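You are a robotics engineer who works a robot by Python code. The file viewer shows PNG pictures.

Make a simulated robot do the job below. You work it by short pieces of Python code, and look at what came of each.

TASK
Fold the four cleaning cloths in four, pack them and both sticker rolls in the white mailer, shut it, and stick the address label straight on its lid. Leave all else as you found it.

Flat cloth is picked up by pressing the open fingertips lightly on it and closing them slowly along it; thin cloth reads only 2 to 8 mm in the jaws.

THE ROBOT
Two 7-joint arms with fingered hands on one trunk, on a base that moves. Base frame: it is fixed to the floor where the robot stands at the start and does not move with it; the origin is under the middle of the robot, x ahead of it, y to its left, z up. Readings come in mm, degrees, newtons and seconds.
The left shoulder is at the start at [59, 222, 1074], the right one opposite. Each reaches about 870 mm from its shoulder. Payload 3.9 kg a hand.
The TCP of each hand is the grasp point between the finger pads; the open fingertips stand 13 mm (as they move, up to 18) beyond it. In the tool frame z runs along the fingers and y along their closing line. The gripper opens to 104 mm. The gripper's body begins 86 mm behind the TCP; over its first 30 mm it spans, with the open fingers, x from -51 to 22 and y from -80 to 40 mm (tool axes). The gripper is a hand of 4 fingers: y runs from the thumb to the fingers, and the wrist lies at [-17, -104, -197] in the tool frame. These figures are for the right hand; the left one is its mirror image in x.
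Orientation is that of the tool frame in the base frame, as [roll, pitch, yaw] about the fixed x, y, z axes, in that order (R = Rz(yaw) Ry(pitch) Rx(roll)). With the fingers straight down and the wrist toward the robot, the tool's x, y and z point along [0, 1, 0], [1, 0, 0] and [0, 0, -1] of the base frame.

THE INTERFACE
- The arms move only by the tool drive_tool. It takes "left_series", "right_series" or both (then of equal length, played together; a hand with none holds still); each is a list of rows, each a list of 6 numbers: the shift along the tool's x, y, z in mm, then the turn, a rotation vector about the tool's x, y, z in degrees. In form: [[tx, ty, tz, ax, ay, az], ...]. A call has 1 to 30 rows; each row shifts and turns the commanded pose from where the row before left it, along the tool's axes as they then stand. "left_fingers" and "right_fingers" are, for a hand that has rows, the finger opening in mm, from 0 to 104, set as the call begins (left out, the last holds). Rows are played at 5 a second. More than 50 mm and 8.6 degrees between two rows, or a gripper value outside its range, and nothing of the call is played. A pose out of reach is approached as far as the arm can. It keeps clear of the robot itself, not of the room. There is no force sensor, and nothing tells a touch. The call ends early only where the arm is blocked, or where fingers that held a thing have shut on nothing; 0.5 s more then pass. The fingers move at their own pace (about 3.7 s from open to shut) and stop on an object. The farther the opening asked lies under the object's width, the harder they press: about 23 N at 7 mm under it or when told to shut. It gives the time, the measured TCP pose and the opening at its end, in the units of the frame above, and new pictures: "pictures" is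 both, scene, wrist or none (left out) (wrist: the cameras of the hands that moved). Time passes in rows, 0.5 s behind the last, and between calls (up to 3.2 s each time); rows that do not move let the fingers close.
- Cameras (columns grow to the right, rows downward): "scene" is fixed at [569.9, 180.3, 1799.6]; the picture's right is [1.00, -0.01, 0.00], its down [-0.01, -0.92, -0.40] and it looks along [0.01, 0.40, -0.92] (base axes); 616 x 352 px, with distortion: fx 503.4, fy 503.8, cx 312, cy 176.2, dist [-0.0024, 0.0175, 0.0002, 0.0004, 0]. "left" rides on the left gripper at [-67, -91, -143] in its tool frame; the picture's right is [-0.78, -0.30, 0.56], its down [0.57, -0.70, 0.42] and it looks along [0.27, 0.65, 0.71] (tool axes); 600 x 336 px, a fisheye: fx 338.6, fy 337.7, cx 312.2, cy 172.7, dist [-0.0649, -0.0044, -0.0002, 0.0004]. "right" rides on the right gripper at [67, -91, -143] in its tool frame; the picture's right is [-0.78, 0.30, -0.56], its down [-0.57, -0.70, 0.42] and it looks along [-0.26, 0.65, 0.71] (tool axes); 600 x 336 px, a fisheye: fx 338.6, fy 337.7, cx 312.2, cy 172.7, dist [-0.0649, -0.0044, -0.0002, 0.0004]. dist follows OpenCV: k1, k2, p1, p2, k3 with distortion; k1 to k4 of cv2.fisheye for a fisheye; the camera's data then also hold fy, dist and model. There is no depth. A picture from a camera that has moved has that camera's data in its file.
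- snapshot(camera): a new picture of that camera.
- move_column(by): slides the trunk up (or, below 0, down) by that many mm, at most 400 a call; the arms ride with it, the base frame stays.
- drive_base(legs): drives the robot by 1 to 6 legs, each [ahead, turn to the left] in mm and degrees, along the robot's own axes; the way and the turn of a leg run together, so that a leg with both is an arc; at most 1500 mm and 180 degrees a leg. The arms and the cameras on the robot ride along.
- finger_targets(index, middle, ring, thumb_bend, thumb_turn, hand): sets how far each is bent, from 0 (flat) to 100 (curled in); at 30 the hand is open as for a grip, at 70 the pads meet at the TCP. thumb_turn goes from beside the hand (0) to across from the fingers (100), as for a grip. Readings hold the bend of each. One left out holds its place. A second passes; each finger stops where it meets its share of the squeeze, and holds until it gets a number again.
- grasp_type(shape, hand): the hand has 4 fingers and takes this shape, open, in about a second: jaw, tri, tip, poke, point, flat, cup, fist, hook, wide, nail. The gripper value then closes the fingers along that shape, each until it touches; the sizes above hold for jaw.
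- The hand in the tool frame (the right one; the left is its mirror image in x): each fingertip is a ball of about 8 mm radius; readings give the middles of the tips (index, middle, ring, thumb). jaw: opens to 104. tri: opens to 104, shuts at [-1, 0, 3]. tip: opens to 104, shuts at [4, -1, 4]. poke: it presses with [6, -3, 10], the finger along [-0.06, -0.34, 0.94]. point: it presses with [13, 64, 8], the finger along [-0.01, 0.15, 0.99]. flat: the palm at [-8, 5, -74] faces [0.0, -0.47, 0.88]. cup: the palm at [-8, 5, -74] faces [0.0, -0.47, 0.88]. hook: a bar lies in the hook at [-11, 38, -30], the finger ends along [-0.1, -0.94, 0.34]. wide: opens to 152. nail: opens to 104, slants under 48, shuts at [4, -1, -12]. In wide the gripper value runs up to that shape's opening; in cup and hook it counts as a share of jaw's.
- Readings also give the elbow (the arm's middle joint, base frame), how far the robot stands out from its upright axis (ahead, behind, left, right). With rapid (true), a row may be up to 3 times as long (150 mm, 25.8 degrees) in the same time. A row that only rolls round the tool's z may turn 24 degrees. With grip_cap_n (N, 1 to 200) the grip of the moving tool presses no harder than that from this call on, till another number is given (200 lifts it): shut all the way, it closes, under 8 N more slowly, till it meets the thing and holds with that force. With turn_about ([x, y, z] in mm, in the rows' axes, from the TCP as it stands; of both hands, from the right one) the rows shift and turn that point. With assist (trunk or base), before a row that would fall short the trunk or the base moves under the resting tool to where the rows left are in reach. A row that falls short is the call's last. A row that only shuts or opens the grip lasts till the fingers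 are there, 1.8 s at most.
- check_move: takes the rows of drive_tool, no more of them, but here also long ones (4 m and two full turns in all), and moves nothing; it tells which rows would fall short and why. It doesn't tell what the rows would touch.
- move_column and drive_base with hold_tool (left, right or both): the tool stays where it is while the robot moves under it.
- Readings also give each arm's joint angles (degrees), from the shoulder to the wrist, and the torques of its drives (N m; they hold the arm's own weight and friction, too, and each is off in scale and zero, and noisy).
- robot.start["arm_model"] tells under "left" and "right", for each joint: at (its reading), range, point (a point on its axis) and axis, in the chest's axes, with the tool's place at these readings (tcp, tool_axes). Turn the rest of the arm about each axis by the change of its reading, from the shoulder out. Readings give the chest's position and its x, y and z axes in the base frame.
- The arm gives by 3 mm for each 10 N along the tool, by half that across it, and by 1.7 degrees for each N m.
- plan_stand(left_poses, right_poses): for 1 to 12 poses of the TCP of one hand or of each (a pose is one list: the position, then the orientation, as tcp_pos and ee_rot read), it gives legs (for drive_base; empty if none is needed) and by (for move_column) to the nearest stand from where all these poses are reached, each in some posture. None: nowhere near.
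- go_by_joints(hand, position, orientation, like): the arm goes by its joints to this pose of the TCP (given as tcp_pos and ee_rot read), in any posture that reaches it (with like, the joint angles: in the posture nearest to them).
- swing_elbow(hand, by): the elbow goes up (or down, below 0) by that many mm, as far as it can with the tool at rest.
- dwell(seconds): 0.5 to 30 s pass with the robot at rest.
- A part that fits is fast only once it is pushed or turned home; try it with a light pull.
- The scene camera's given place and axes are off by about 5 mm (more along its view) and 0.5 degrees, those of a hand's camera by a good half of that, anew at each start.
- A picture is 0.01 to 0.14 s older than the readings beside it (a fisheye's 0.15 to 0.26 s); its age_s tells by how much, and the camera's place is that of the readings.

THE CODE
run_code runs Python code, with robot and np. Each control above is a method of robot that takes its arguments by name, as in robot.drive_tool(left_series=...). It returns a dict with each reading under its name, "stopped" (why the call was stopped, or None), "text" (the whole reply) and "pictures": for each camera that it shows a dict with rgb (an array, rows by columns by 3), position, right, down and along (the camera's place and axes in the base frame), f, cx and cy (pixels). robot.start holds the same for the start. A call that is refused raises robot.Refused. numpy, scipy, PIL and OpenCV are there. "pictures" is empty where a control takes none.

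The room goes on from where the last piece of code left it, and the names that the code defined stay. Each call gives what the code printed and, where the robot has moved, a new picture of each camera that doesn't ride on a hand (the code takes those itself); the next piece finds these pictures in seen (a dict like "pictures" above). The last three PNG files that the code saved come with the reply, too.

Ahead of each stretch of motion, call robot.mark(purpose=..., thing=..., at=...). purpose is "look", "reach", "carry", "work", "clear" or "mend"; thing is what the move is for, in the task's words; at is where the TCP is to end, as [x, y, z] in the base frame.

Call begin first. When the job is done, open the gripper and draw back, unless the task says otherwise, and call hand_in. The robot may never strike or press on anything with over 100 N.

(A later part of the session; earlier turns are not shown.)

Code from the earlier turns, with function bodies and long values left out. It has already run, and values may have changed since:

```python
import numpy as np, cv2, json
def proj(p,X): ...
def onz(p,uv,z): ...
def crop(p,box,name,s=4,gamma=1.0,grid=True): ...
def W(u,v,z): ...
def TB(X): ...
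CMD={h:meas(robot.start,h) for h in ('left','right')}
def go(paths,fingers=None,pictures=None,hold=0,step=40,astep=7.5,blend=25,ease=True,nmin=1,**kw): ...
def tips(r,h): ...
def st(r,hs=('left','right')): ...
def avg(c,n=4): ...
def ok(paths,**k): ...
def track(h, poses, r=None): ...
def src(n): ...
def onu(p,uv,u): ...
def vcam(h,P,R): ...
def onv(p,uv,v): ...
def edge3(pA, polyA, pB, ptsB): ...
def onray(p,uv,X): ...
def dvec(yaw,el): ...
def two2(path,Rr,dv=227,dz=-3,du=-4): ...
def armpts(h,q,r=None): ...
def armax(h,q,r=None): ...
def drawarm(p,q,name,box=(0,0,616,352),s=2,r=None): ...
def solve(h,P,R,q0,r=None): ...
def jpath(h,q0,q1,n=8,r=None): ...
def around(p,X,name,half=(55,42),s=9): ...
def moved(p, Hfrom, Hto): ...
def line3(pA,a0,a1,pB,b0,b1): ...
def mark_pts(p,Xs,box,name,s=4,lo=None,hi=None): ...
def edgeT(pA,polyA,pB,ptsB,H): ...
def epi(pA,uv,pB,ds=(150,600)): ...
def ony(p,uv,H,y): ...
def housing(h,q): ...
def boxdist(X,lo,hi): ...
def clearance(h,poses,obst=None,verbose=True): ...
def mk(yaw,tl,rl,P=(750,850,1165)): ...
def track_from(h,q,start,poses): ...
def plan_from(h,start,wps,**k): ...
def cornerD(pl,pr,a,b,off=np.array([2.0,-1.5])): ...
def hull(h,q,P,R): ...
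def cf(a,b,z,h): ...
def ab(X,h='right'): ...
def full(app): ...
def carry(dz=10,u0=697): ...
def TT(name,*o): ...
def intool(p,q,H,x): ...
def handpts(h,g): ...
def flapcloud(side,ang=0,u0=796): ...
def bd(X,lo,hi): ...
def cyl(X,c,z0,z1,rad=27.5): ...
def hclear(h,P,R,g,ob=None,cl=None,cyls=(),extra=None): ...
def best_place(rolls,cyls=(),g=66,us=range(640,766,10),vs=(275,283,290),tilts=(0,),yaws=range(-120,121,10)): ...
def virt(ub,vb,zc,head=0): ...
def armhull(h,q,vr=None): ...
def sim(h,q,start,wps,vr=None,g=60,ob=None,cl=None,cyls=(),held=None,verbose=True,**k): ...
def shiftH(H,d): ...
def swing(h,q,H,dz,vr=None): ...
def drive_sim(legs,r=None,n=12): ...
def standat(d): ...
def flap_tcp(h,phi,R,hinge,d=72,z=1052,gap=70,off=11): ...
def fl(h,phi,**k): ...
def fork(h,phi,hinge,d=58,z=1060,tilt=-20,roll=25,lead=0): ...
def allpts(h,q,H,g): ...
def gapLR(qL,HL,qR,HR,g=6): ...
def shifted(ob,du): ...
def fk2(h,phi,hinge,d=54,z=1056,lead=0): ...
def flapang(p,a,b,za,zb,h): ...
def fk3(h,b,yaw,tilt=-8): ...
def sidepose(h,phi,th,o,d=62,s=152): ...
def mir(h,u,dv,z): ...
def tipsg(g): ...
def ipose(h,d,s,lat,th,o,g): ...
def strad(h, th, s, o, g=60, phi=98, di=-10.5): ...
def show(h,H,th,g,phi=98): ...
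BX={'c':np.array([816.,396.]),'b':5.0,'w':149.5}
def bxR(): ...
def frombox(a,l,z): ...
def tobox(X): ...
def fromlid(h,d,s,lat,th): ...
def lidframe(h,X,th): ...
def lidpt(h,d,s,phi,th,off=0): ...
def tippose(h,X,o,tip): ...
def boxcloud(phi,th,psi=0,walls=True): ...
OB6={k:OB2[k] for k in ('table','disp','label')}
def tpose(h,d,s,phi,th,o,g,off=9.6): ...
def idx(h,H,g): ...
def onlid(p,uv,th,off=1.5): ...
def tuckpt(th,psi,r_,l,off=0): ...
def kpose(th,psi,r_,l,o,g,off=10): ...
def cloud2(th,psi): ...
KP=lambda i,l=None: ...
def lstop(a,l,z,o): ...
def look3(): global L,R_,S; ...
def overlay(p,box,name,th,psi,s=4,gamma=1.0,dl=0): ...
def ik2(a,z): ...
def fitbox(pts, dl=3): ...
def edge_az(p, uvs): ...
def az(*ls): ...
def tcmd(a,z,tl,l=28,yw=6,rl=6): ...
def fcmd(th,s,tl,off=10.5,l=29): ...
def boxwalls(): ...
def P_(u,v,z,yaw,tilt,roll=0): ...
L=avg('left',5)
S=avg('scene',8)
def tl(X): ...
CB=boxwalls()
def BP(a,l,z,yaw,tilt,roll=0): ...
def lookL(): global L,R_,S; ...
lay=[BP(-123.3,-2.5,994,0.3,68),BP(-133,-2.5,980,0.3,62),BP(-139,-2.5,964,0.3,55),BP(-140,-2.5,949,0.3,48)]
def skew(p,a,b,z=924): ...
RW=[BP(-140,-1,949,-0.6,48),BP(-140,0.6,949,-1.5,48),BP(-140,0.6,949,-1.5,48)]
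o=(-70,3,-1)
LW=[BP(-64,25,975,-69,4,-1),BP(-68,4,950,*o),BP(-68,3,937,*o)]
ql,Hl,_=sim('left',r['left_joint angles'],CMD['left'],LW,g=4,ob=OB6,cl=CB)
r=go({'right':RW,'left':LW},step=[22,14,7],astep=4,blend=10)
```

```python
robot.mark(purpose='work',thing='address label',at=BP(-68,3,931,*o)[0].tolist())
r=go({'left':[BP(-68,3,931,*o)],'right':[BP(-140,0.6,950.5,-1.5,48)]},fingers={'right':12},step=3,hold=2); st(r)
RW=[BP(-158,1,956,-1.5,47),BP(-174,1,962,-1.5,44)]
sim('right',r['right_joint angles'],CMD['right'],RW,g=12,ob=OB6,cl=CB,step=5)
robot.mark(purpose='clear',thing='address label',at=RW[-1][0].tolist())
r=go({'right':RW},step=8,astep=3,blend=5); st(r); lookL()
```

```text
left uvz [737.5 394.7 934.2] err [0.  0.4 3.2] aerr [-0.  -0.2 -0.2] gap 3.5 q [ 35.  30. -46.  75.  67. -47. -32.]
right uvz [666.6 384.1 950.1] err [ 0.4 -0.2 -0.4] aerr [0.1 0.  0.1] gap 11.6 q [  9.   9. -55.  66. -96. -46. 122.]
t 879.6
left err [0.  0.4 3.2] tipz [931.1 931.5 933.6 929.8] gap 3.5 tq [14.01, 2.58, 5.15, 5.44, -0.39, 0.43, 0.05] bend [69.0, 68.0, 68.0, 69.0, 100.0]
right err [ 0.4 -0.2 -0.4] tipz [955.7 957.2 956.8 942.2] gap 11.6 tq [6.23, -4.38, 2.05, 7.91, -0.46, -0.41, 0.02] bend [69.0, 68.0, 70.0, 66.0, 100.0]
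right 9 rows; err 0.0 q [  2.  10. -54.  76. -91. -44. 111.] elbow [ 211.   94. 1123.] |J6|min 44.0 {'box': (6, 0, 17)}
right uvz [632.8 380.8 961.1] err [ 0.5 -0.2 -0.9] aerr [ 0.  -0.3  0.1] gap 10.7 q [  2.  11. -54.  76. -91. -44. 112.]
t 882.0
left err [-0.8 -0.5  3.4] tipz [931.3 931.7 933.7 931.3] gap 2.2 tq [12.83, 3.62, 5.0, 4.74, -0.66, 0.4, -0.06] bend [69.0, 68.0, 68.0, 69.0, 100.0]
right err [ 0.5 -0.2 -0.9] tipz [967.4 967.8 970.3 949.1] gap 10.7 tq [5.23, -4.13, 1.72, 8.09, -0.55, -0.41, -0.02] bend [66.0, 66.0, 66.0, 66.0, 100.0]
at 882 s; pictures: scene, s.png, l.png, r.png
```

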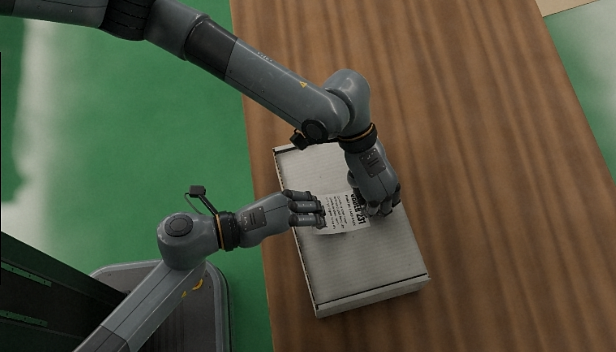

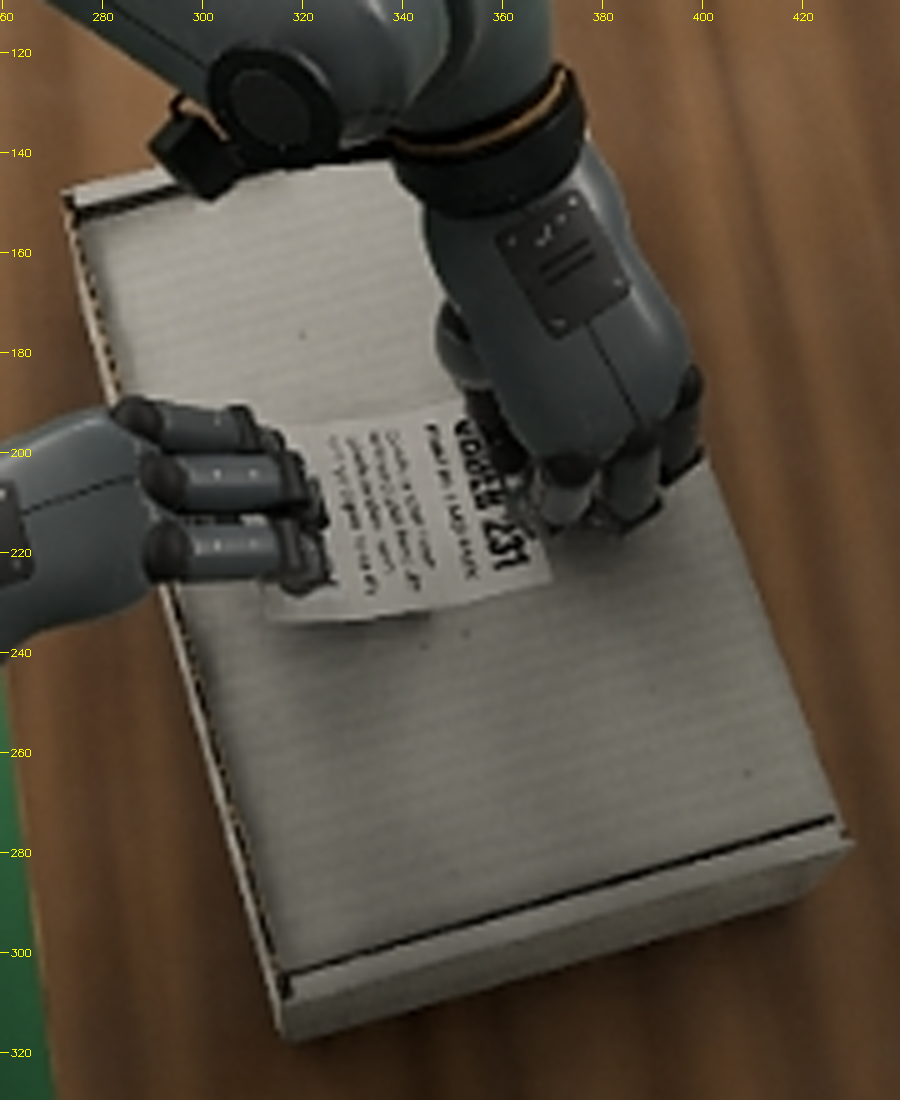

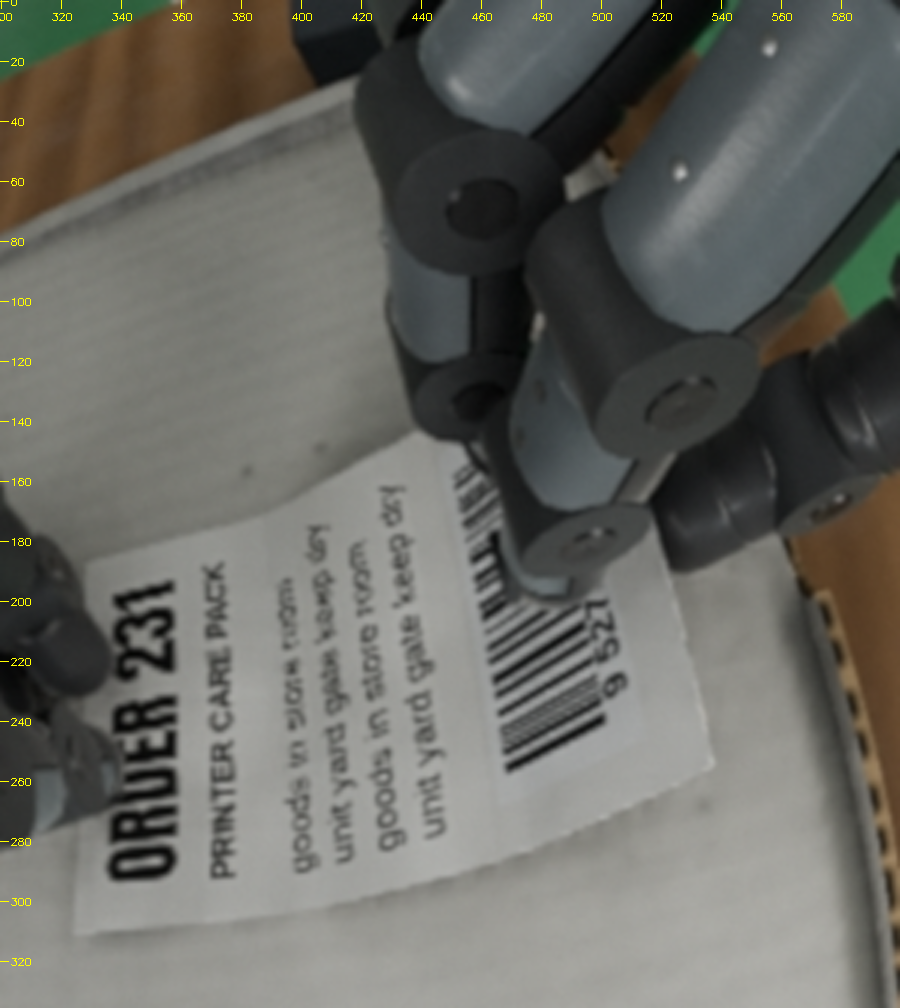

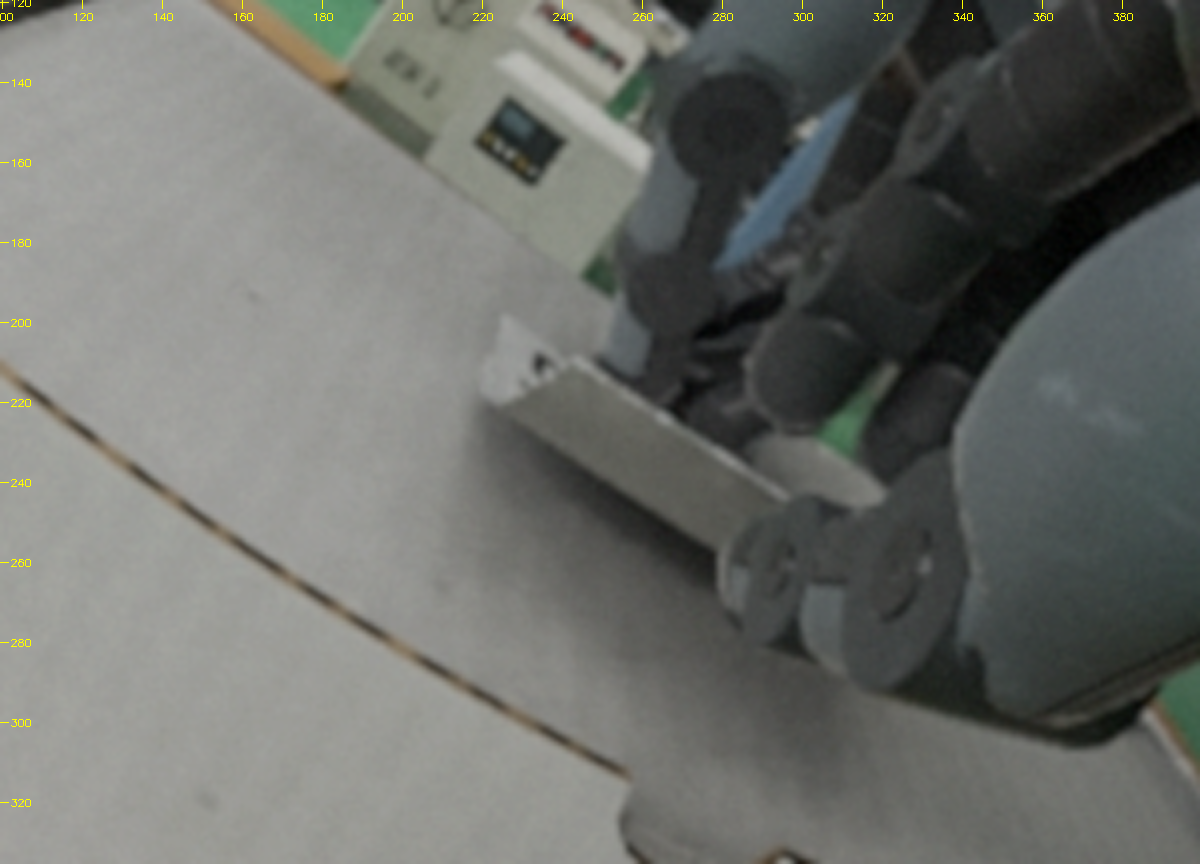

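```python
L=avg('left',8); R_=avg('right',8); S=avg('scene',8)
crop(R_,(210,185,350,300),'r.png',s=9,gamma=0.8); crop(L,(440,130,600,280),'l.png',s=7,gamma=0.8); crop(S,(290,175,390,245),'s.png',s=12,gamma=1.2)
print(r['right_fingertips'],tobox(tips(r,'right')).round(1),tobox(tips(r,'left')).round(1))
print(proj(R_,[W(*x) for x in tips(r,'right')]).round(),proj(L,[W(*x) for x in tips(r,'right')]).round())
NL=TT('NL',(R_,(244,208.5)),(L,(537.5,254))); print(tobox(NL))
skew(L,(324.5,311.5),(328,188),921); skew(L,(324.5,311.5),(400,303),921); skew(L,(328,188),(388,170),921)
```

```text
[[7.5, 12.9, 3.8], [-11.0, 13.6, 3.9], [-30.2, 13.4, 0.2], [-0.3, -14.6, 2.5]] [[-161.5    8.   967.4]
 [-161.4  -10.5  967.8]
 [-164.5  -29.6  970.3]
 [-182.3    0.7  949.1]] [[-73.6  -9.3 931.3]
 [-54.8  -3.1 931.7]
 [-37.8   3.5 933.7]
 [-72.   11.9 931.3]]
[[303. 213.]
 [328. 229.]
 [357. 244.]
 [299. 261.]] [[476. 163.]
 [463. 124.]
 [456.  84.]
 [522. 155.]]
NL [625.3 421.3 954.8] 7.5
[-176.7   41.8  954.8]
[-67.6  41.1 921. ] [-70.2 -35.7 921. ] angle -2.0 len 76.9
[-67.6  41.1 921. ] [-110.1   42.4  921. ] angle -1.7 len 42.6
[-70.2 -35.7 921. ] [-110.7  -34.2  921. ] angle -2.1 len 40.5
at 882 s; pictures: r.png, l.png, s.png
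```

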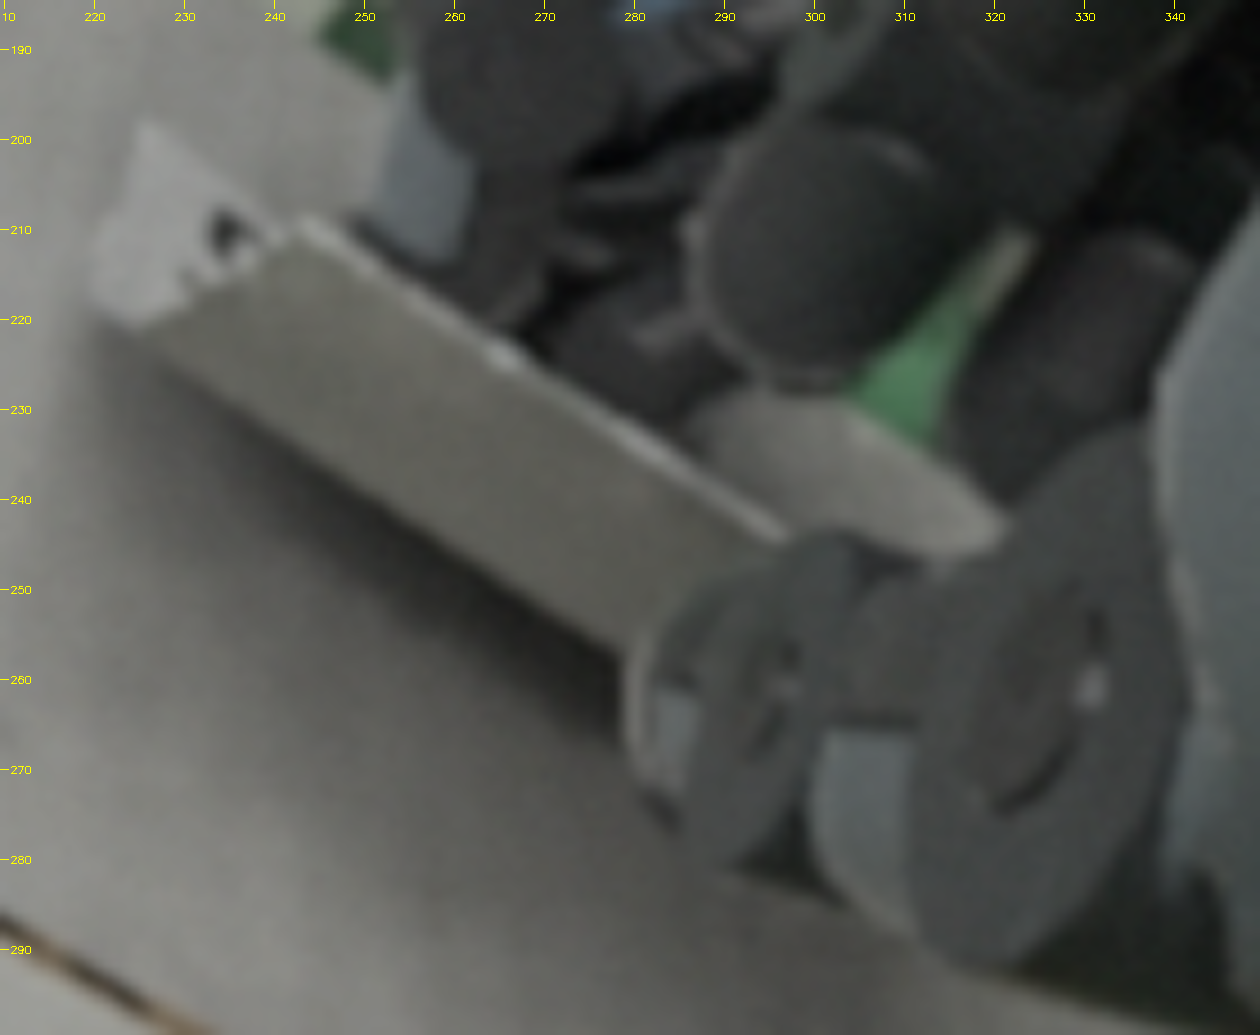

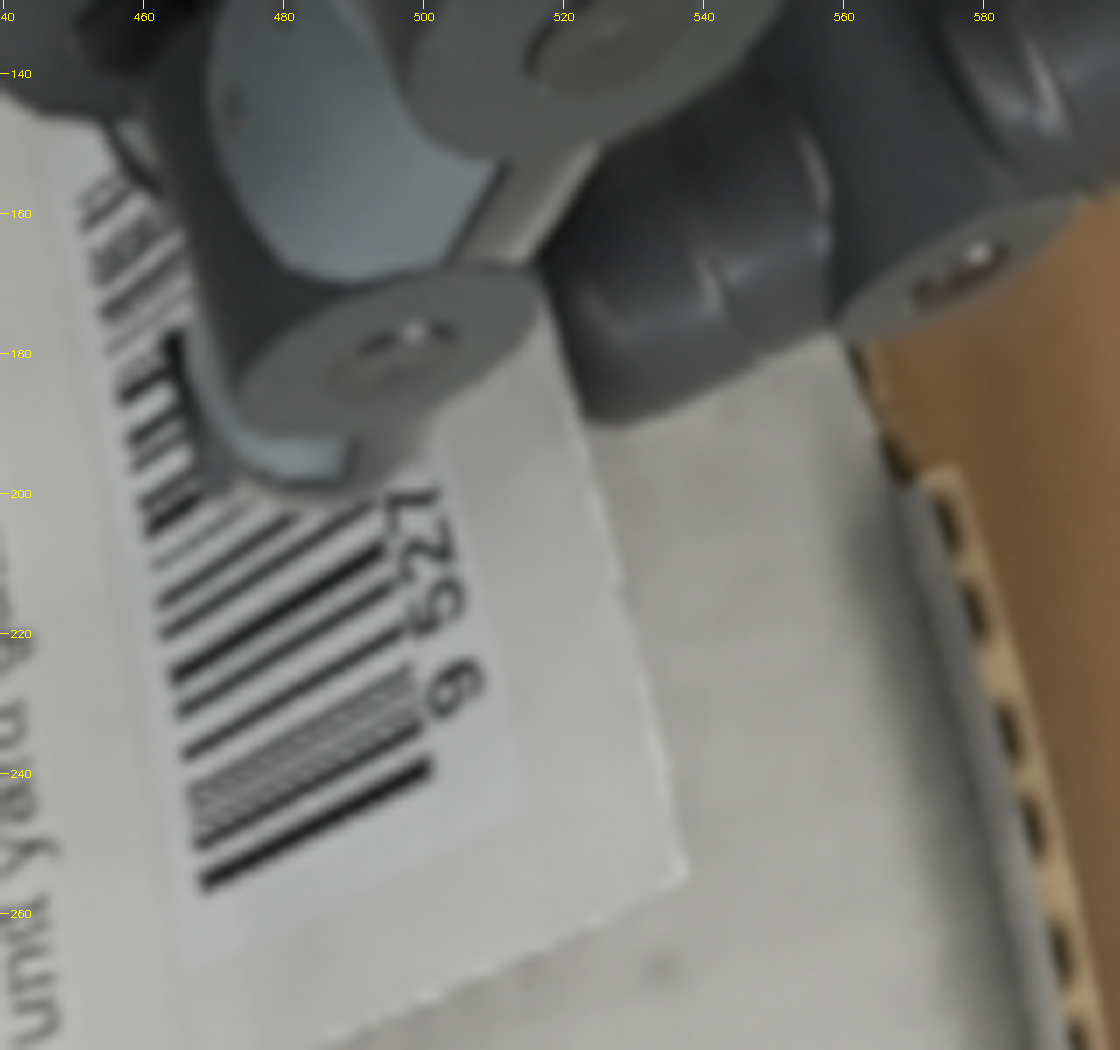

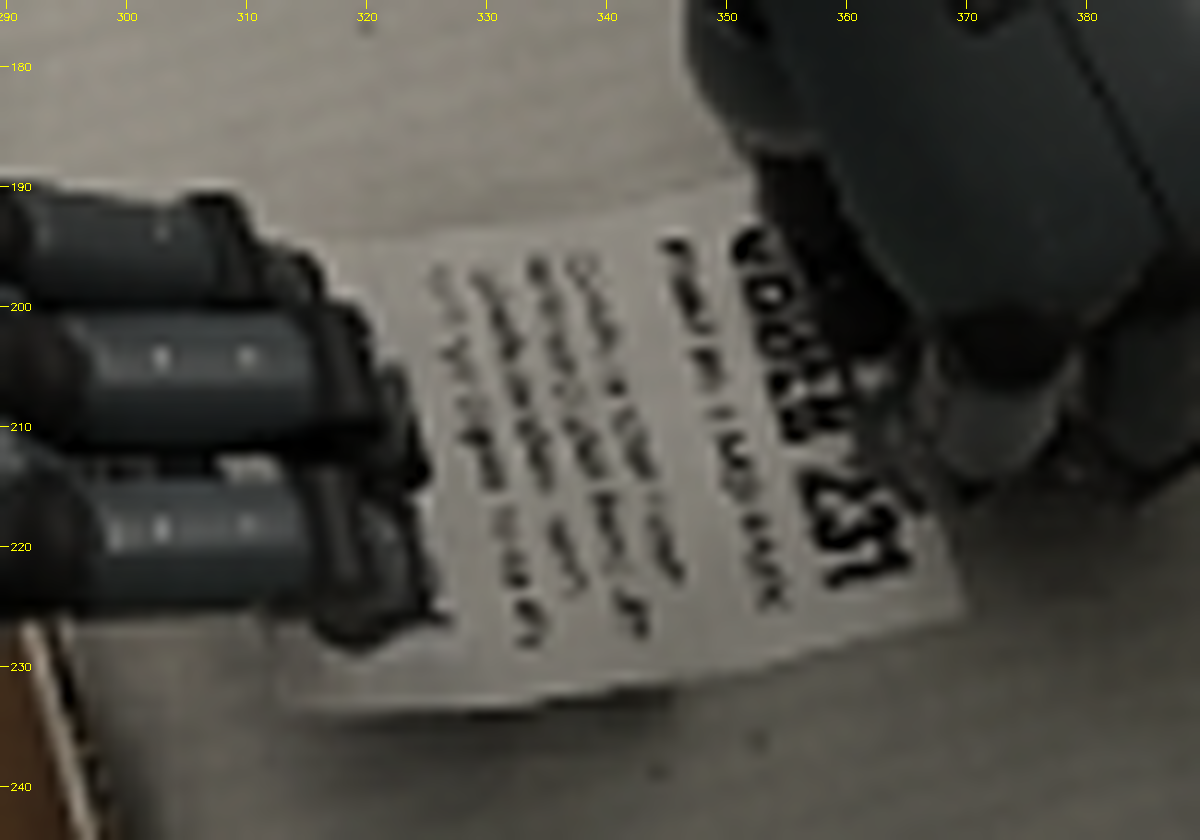

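```python
BX['c'],BX['b']=fitbox([((-202.5,159.5),(272,147.3)),((-202.5,-159.5),(315.3,309.7)),((2.5,-159.5),(430,277.8))],dl=5)
skew(L,(324.5,311.5),(328,188),921); skew(S,(369.8,225.5),(352,189),923)
o2=(-86,0,0)
def zl(a): return 930.2+(a+68)*0.023
LW=[BP(-69,1,943,-73,2,-1),BP(-83,1,946,*o2),BP(-85,1,937,*o2),BP(-85,1,zl(-85),*o2)]
ql,Hl,_=sim('left',r['left_joint angles'],CMD['left'],LW,g=48,ob=OB6,cl=CB); print(gapLR(ql,Hl,np.array(r['right_joint angles']),CMD['right'],48))
for a in (-110,-146,-180): ql,Hl,_=sim('left',ql,Hl,[BP(a,1,zl(a),*o2)],g=48,ob=OB6)
print(ok({'left':LW}))
```

```text
fit [803.2 405.8] 5.98 [[-0.2, 0.2], [-0.9, -0.1], [1.1, -0.1]]
[-66.2  38.6 921. ] [-68.6 -38.2 921. ] angle -1.8 len 76.9
[-67.6 -35.7 923. ] [-77.8  41.4 923. ] angle 7.5 len 77.8
left 4 rows; err 0.0 q [ 39.  29. -48.  72.  76. -55. -50.] elbow [ 418.  657. 1224.] |J6|min 49.0 {'box': (-6, 3, 14)}
(34, 1, 14)
left 2 rows; err 0.0 q [ 35.  32. -49.  79.  73. -54. -45.] elbow [ 402.  674. 1217.] |J6|min 54.0 {'flapL': (35, 0, 34)}
left 2 rows; err 0.0 q [ 30.  35. -50.  89.  69. -53. -40.] elbow [ 380.  693. 1210.] |J6|min 53.0 {}
left 2 rows; err 0.0 q [ 26.  38. -51.  96.  64. -52. -35.] elbow [ 359.  708. 1204.] |J6|min 52.0 {}
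ok
at 882 s; pictures: scene
```

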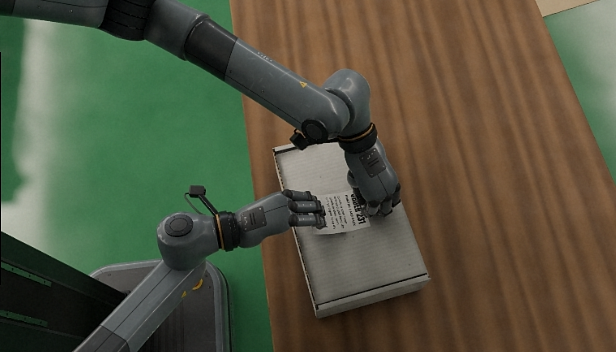

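```python
robot.mark(purpose='mend',thing='address label',at=BP(-76,0,zl(-76),*o2)[0].tolist())
r=go({'left':[BP(-67,0,943,-70.5,3,-1)]},step=7)
LW=[BP(-76,0,946,*o2),BP(-76,0,939,*o2)]
r=go({'left':LW},fingers={'left':48},step=3,astep=2.5,blend=3)
r=go({'left':[BP(-76,0,zl(-76),*o2)]},step=4); st(r)
RW=[BP(-190,1,963,-1.5,42),BP(-205,-8,975,-1.5,36)]
robot.mark(purpose='clear',thing='address label',at=RW[-1][0].tolist())
r=go({'right':RW[:1]},fingers={'right':24},step=5,astep=3,blend=5); st(r); lookL(); print(tobox(tips(r,'left')).round(1))
```

```text
left uvz [737.1 393.6 943.7] err [-0.  -0.3  0.7] aerr [ 0.1 -0.  -0.1] gap 3.4 q [ 35.  31. -46.  77.  67. -48. -32.]
t 883.0
left uvz [728.1 393.2 939.3] err [-0.   0.3  0.3] aerr [ 0.1 -0.3 -0.3] gap 45.0 q [ 40.  29. -48.  71.  77. -56. -50.]
t 885.3
left uvz [728.4 392.4 933.2] err [ 0.3 -0.4  3.2] aerr [ 0.2 -0.4 -0.3] gap 47.1 q [ 40.  28. -48.  70.  77. -55. -51.]
t 886.6
left err [ 0.3 -0.4  3.2] tipz [929.3 929.  932.3 930.3] gap 47.1 tq [14.42, 2.99, 4.93, 5.49, -0.3, 0.3, 0.03] bend [51.0, 53.0, 51.0, 52.0, 100.0]
right err [ 1.1 -0.3 -1. ] tipz [967.3 967.7 970.2 949. ] gap 10.7 tq [5.26, -4.69, 1.77, 8.05, -0.55, -0.4, -0.01] bend [66.0, 66.0, 66.0, 66.0, 100.0]
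right uvz [616.1 382.3 962.2] err [ 1.4  0.3 -0.8] aerr [ 0.1 -0.1  0. ] gap 23.4 q [ -1.  10. -54.  79. -89. -44. 107.]
t 888.0
left err [ 0.3 -0.8  3.2] tipz [929.4 929.2 932.3 930.1] gap 48.2 tq [13.69, 2.55, 4.91, 4.5, -0.42, 0.22, 0.0] bend [51.0, 52.0, 51.0, 52.0, 100.0]
right err [ 1.4  0.3 -0.8] tipz [971.9 973.6 975.6 945.1] gap 23.4 tq [4.0, -4.16, 1.11, 8.31, -0.75, -0.4, -0.05] bend [61.0, 61.0, 61.0, 61.0, 100.0]
[[-84.4 -34.  929.4]
 [-63.  -31.7 929.2]
 [-41.5 -30.9 932.3]
 [-77.6  32.  930.1]]
at 888 s; pictures: scene, s.png, l.png, r.png
```

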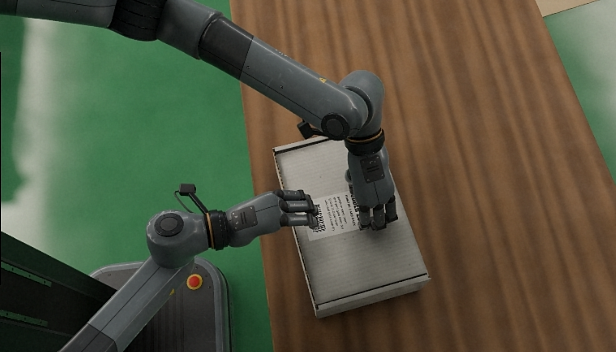

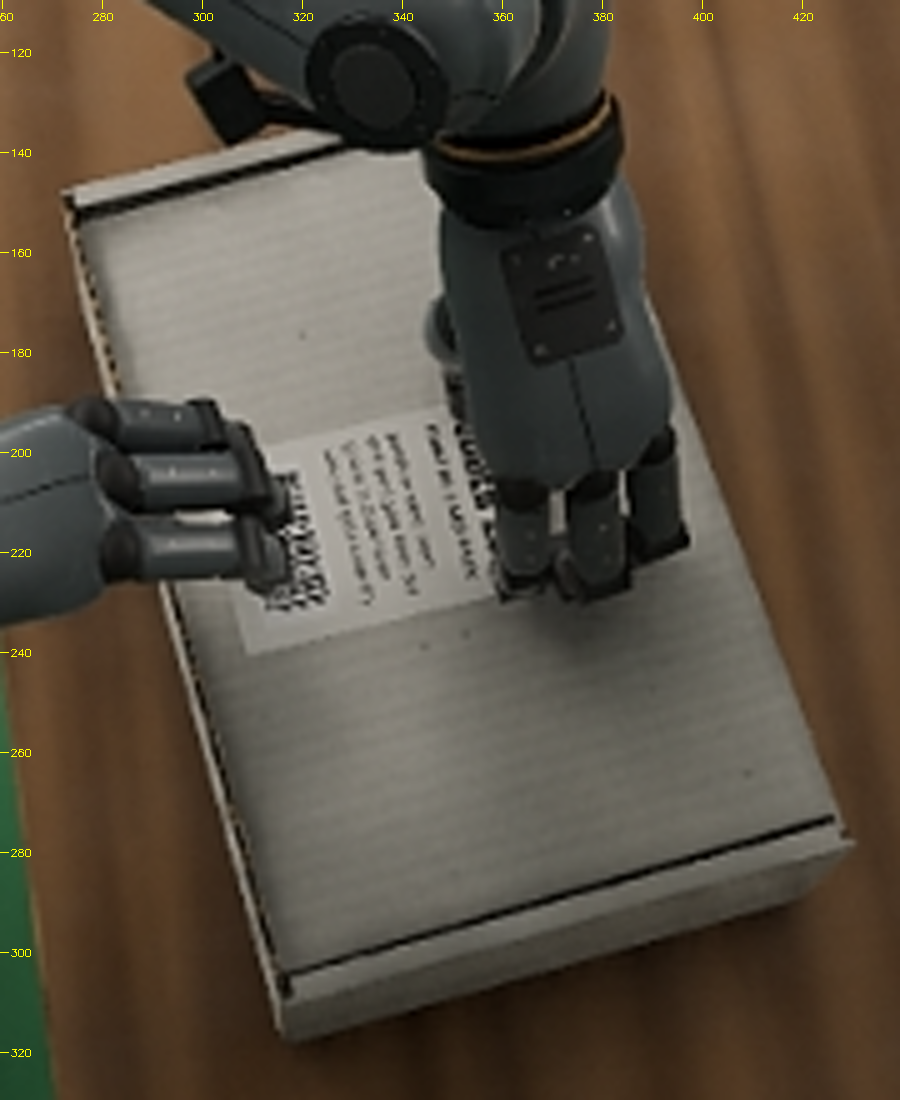

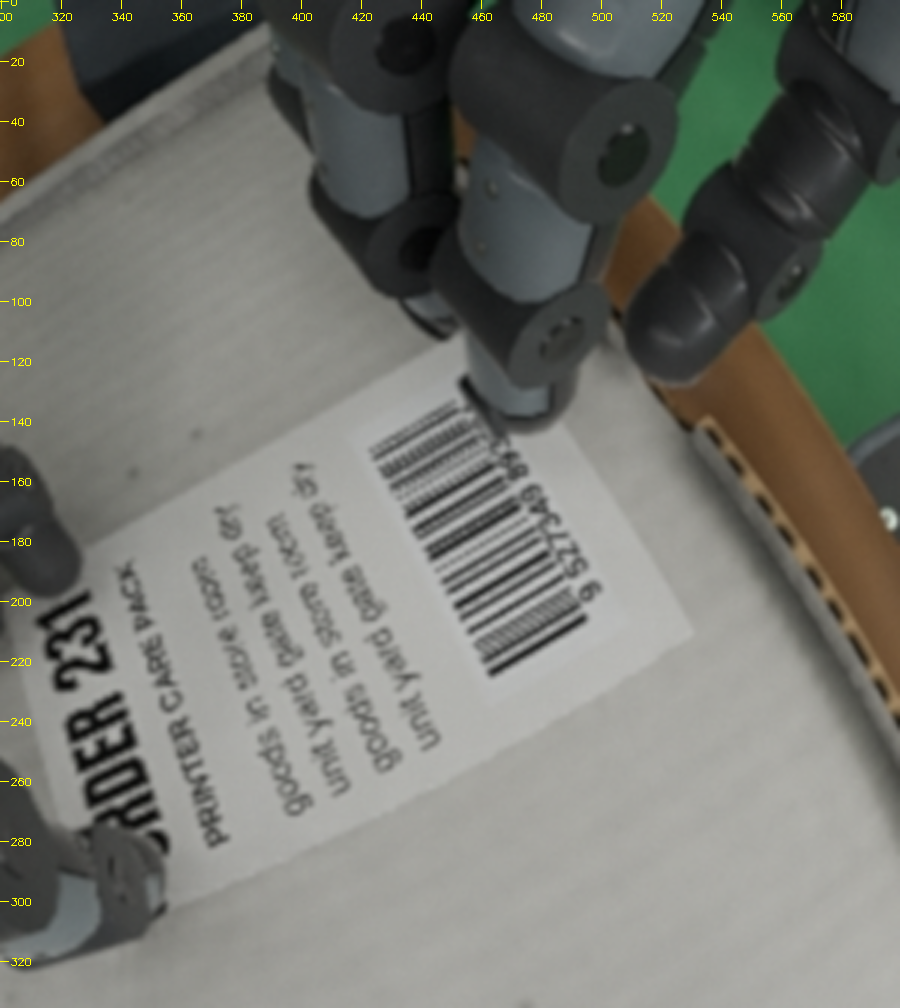

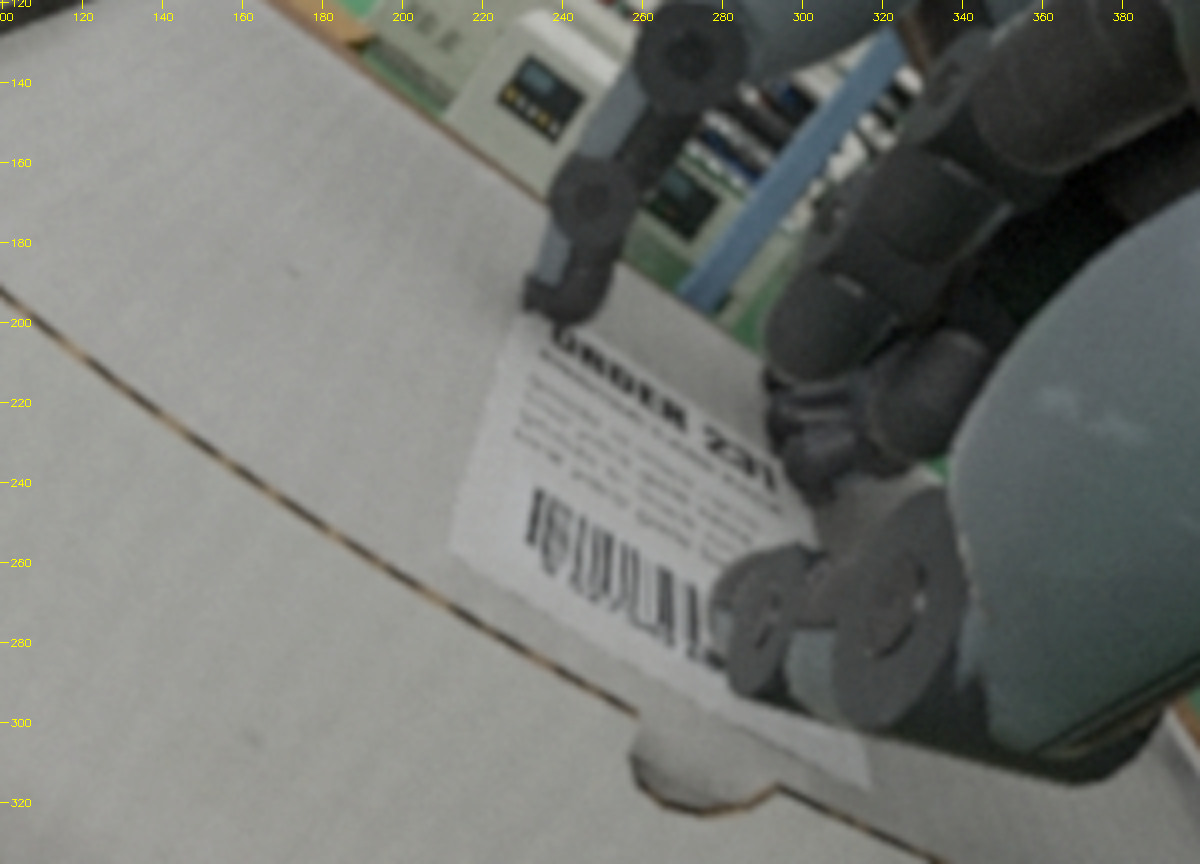

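```python
skew(L,(531,210.5),(358,301),920); skew(R_,(212,257),(316,315.5),921)
def pat(a0,a1,l=0,up=11): return [BP(a0,l,zl(a0)+up,*o2),BP(a1,l,zl(a1)+up,*o2),BP(a1,l,zl(a1),*o2)]
LW=pat(-76,-106)
RW=[P_(590,362,992,4,38),P_(535,265,1030,2,30),P_(490,170,1050,0,24)]
sim('right',r['right_joint angles'],CMD['right'],RW,g=80,ob=OB6,cl=CB)
print(ok({'left':LW,'right':RW}))
robot.mark(purpose='work',thing='address label',at=LW[-1][0].tolist())
r=go({'left':LW,'right':RW},fingers={'right':80},step=[22,38,30],blend=4,hold=1); st(r,('left',))
for a0,a1 in ((-106,-144),(-144,-175)):
    LW=pat(a0,a1); robot.mark(purpose='work',thing='address label',at=LW[-1][0].tolist())
    r=go({'left':LW},step=[9,20,7],blend=3,hold=1,ease=False); st(r,('left',))
lookL(); print(tobox(tips(r,'left')).round(1))
```

```text
[-181.1   42.8  920. ] [-83.5  38.3 920. ] angle -2.6 len 97.7
[-186.9   37.1  921. ] [-189.6  -35.8  921. ] angle -2.1 len 72.9
right 12 rows; err 0.0 q [-35.  41. -38. 134. -49. -42.  70.] elbow [  29.  -36. 1219.] |J6|min 42.0 {'box': (25, 0, 18)}
ok
left uvz [698.  388.9 932.1] err [-0.4 -0.9  2.8] aerr [-0.3 -0.2 -0.4] gap 48.4 q [ 36.  32. -50.  79.  74. -53. -46.]
right uvz [ 491.1  169.7 1049.5] err [ 1.1 -0.3 -0.5] aerr [-0.  -0.1  0. ] gap 81.1 q [-35.  41. -37. 134. -49. -42.  70.]
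t 890.5
left err [-0.4 -0.9  2.8] tipz [928.4 927.8 931.3 928.9] gap 48.4 tq [12.45, 4.35, 5.73, 4.58, -0.47, 0.27, -0.04] bend [51.0, 52.0, 51.0, 52.0, 100.0]
left uvz [660.5 384.6 931.2] err [-0.  -1.2  2.7] aerr [-0.3 -0.4 -0.4] gap 47.9 q [ 31.  35. -51.  89.  69. -52. -40.]
t 892.0
left err [-0.  -1.2  2.7] tipz [927.6 927.2 930.5 928. ] gap 47.9 tq [11.1, 2.25, 5.43, 5.3, -0.34, 0.2, -0.04] bend [51.0, 52.0, 51.0, 52.0, 100.0]
left uvz [628.9 382.  930. ] err [-0.8 -0.5  2.3] aerr [-0.3 -0.1 -0.4] gap 47.9 q [ 27.  38. -51.  96.  65. -51. -36.]
t 893.3
left err [-0.8 -0.5  2.3] tipz [926.4 925.9 929.1 926.8] gap 47.9 tq [10.7, 3.44, 5.69, 5.49, -0.44, 0.36, 0.04] bend [51.0, 52.0, 51.0, 52.0, 100.0]
[[-184.6  -33.7  926.4]
 [-162.8  -31.7  925.9]
 [-141.7  -30.7  929.1]
 [-177.6   32.3  926.8]]
at 893 s; pictures: scene, s.png, l.png, r.png
```

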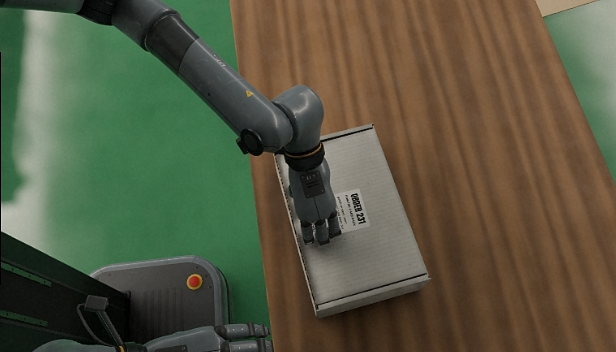

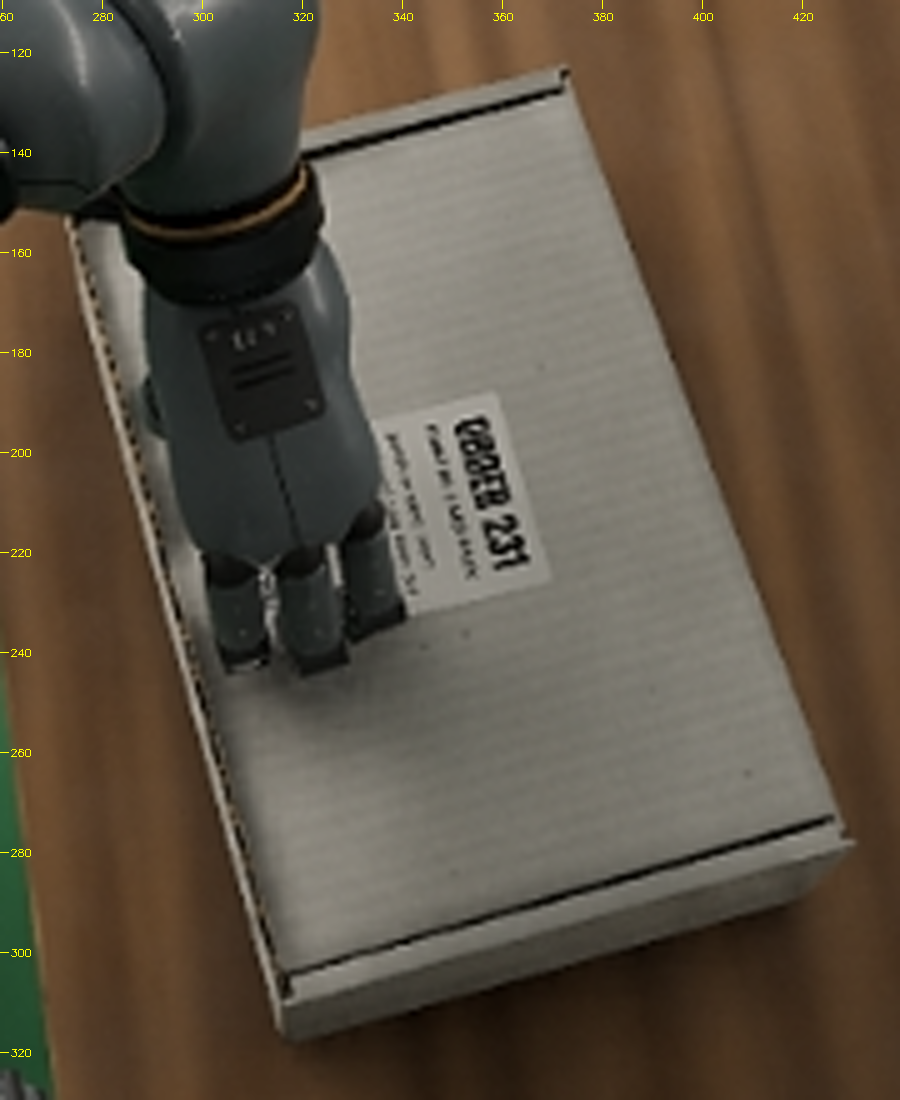

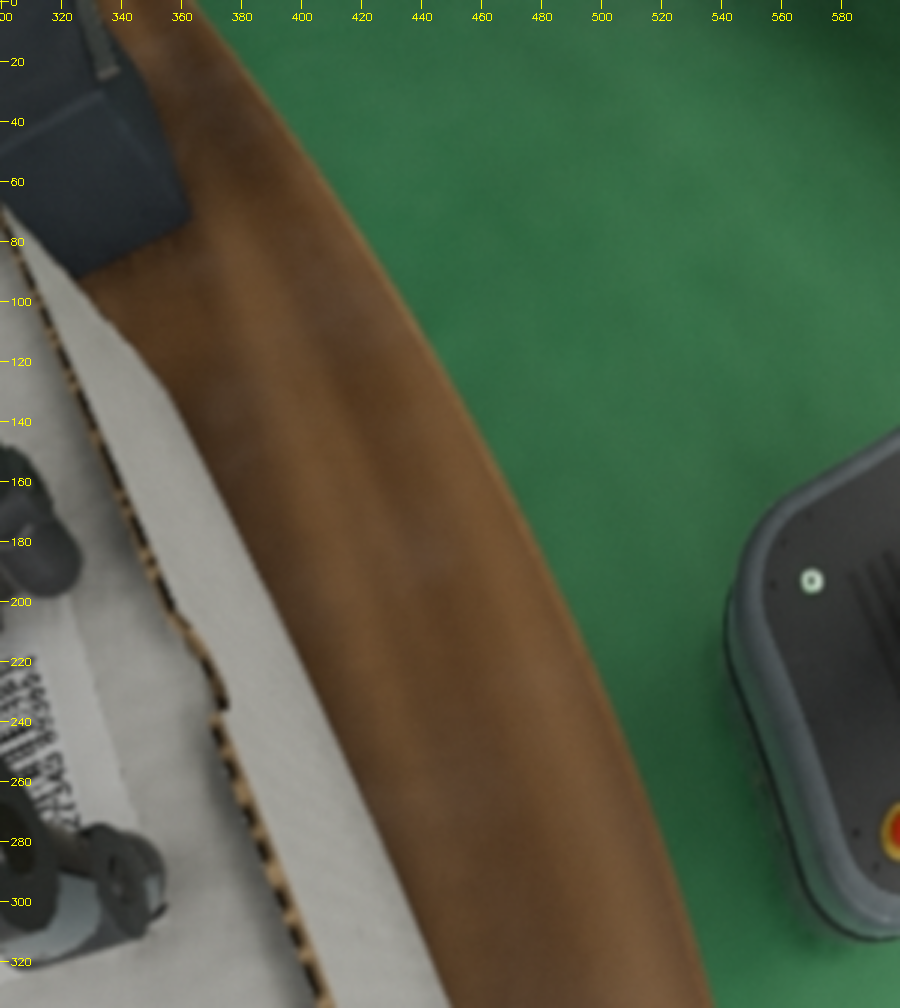

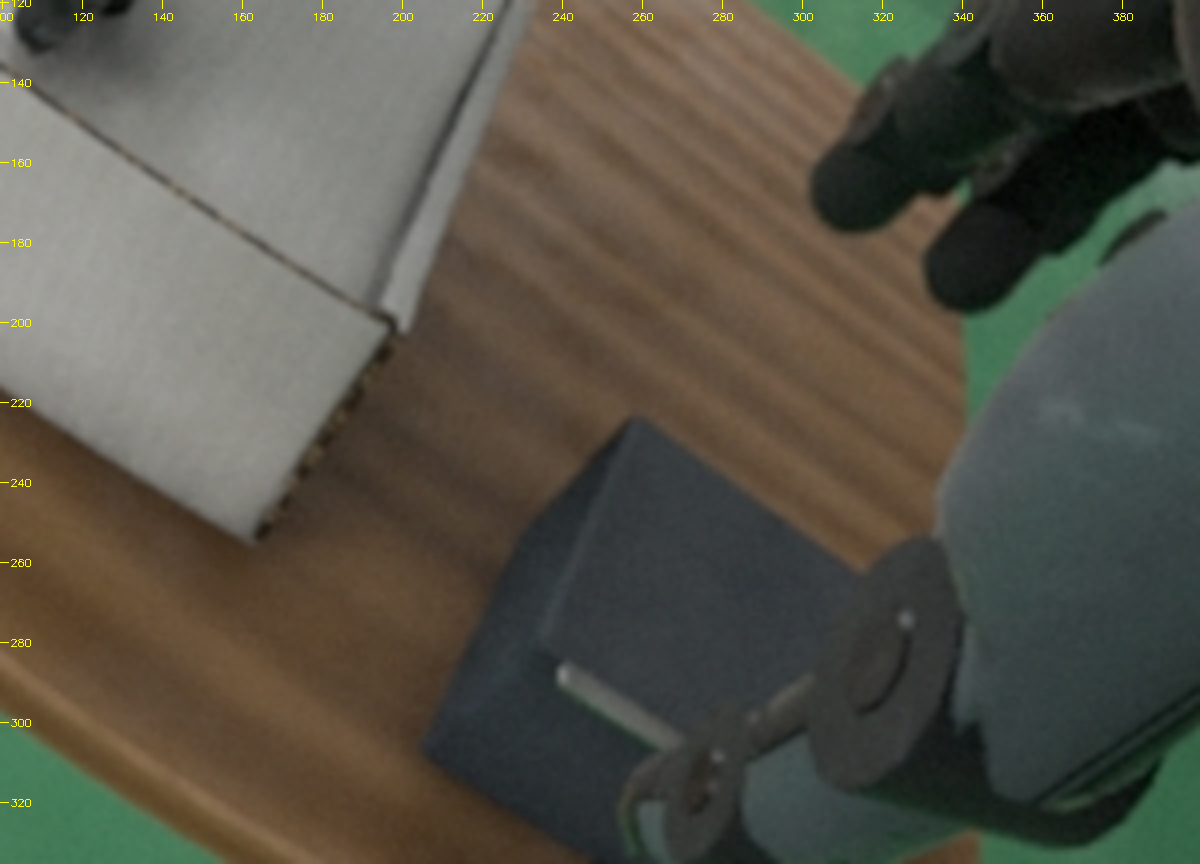

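```python
def zl(a): return 928.8+(a+68)*0.028
robot.mark(purpose='work',thing='address label',at=BP(-172,0,zl(-172),*o2)[0].tolist())
r=go({'left':[BP(-175,0,940,*o2)]},step=7,quiet=True)
r=go({'left':[BP(-172,0,941,*o2),BP(-172,0,935,*o2)]},fingers={'left':4},step=1.3,blend=2,quiet=True)
r=go({'left':[BP(-172,0,zl(-172),*o2)]},step=5,hold=1,quiet=True); st(r,('left',))
for a0,a1 in ((-172,-140),(-140,-108),(-108,-78)):
    LW=pat(a0,a1,up=13); robot.mark(purpose='work',thing='address label',at=LW[-1][0].tolist())
    r=go({'left':LW},step=[9,20,7],blend=3,hold=1,ease=False,quiet=True); st(r,('left',))
lookL(); print(tobox(tips(r,'left')).round(1))
```

```text
left err [-0.5 -0.4  3.8] tipz [926.1 925.  928.9 927. ] gap 4.3 tq [10.44, 2.03, 4.39, 5.5, -0.39, 0.38, -0.01] bend [69.0, 69.0, 68.0, 68.0, 100.0]
left err [ 0.2 -0.2  4.2] tipz [927.4 926.5 929.7 928. ] gap 4.2 tq [10.57, 3.18, 4.46, 5.48, -0.34, 0.29, 0.01] bend [69.0, 69.0, 68.0, 69.0, 100.0]
left err [ 0.  -0.4  4.5] tipz [928.6 927.6 930.9 928.9] gap 4.7 tq [11.71, 2.46, 3.63, 4.87, -0.33, 0.31, 0.03] bend [69.0, 69.0, 68.0, 69.0, 100.0]
left err [-0.1 -0.5  4.7] tipz [929.6 928.7 931.9 930.1] gap 4.4 tq [13.21, 2.3, 4.2, 4.88, -0.27, 0.25, 0.08] bend [69.0, 69.0, 68.0, 69.0, 100.0]
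[[-85.7 -10.9 929.6]
 [-66.   -9.9 928.7]
 [-47.8  -8.8 931.9]
 [-79.4   9.3 930.1]]
at 902 s; pictures: scene, s.png, l.png, r.png
```

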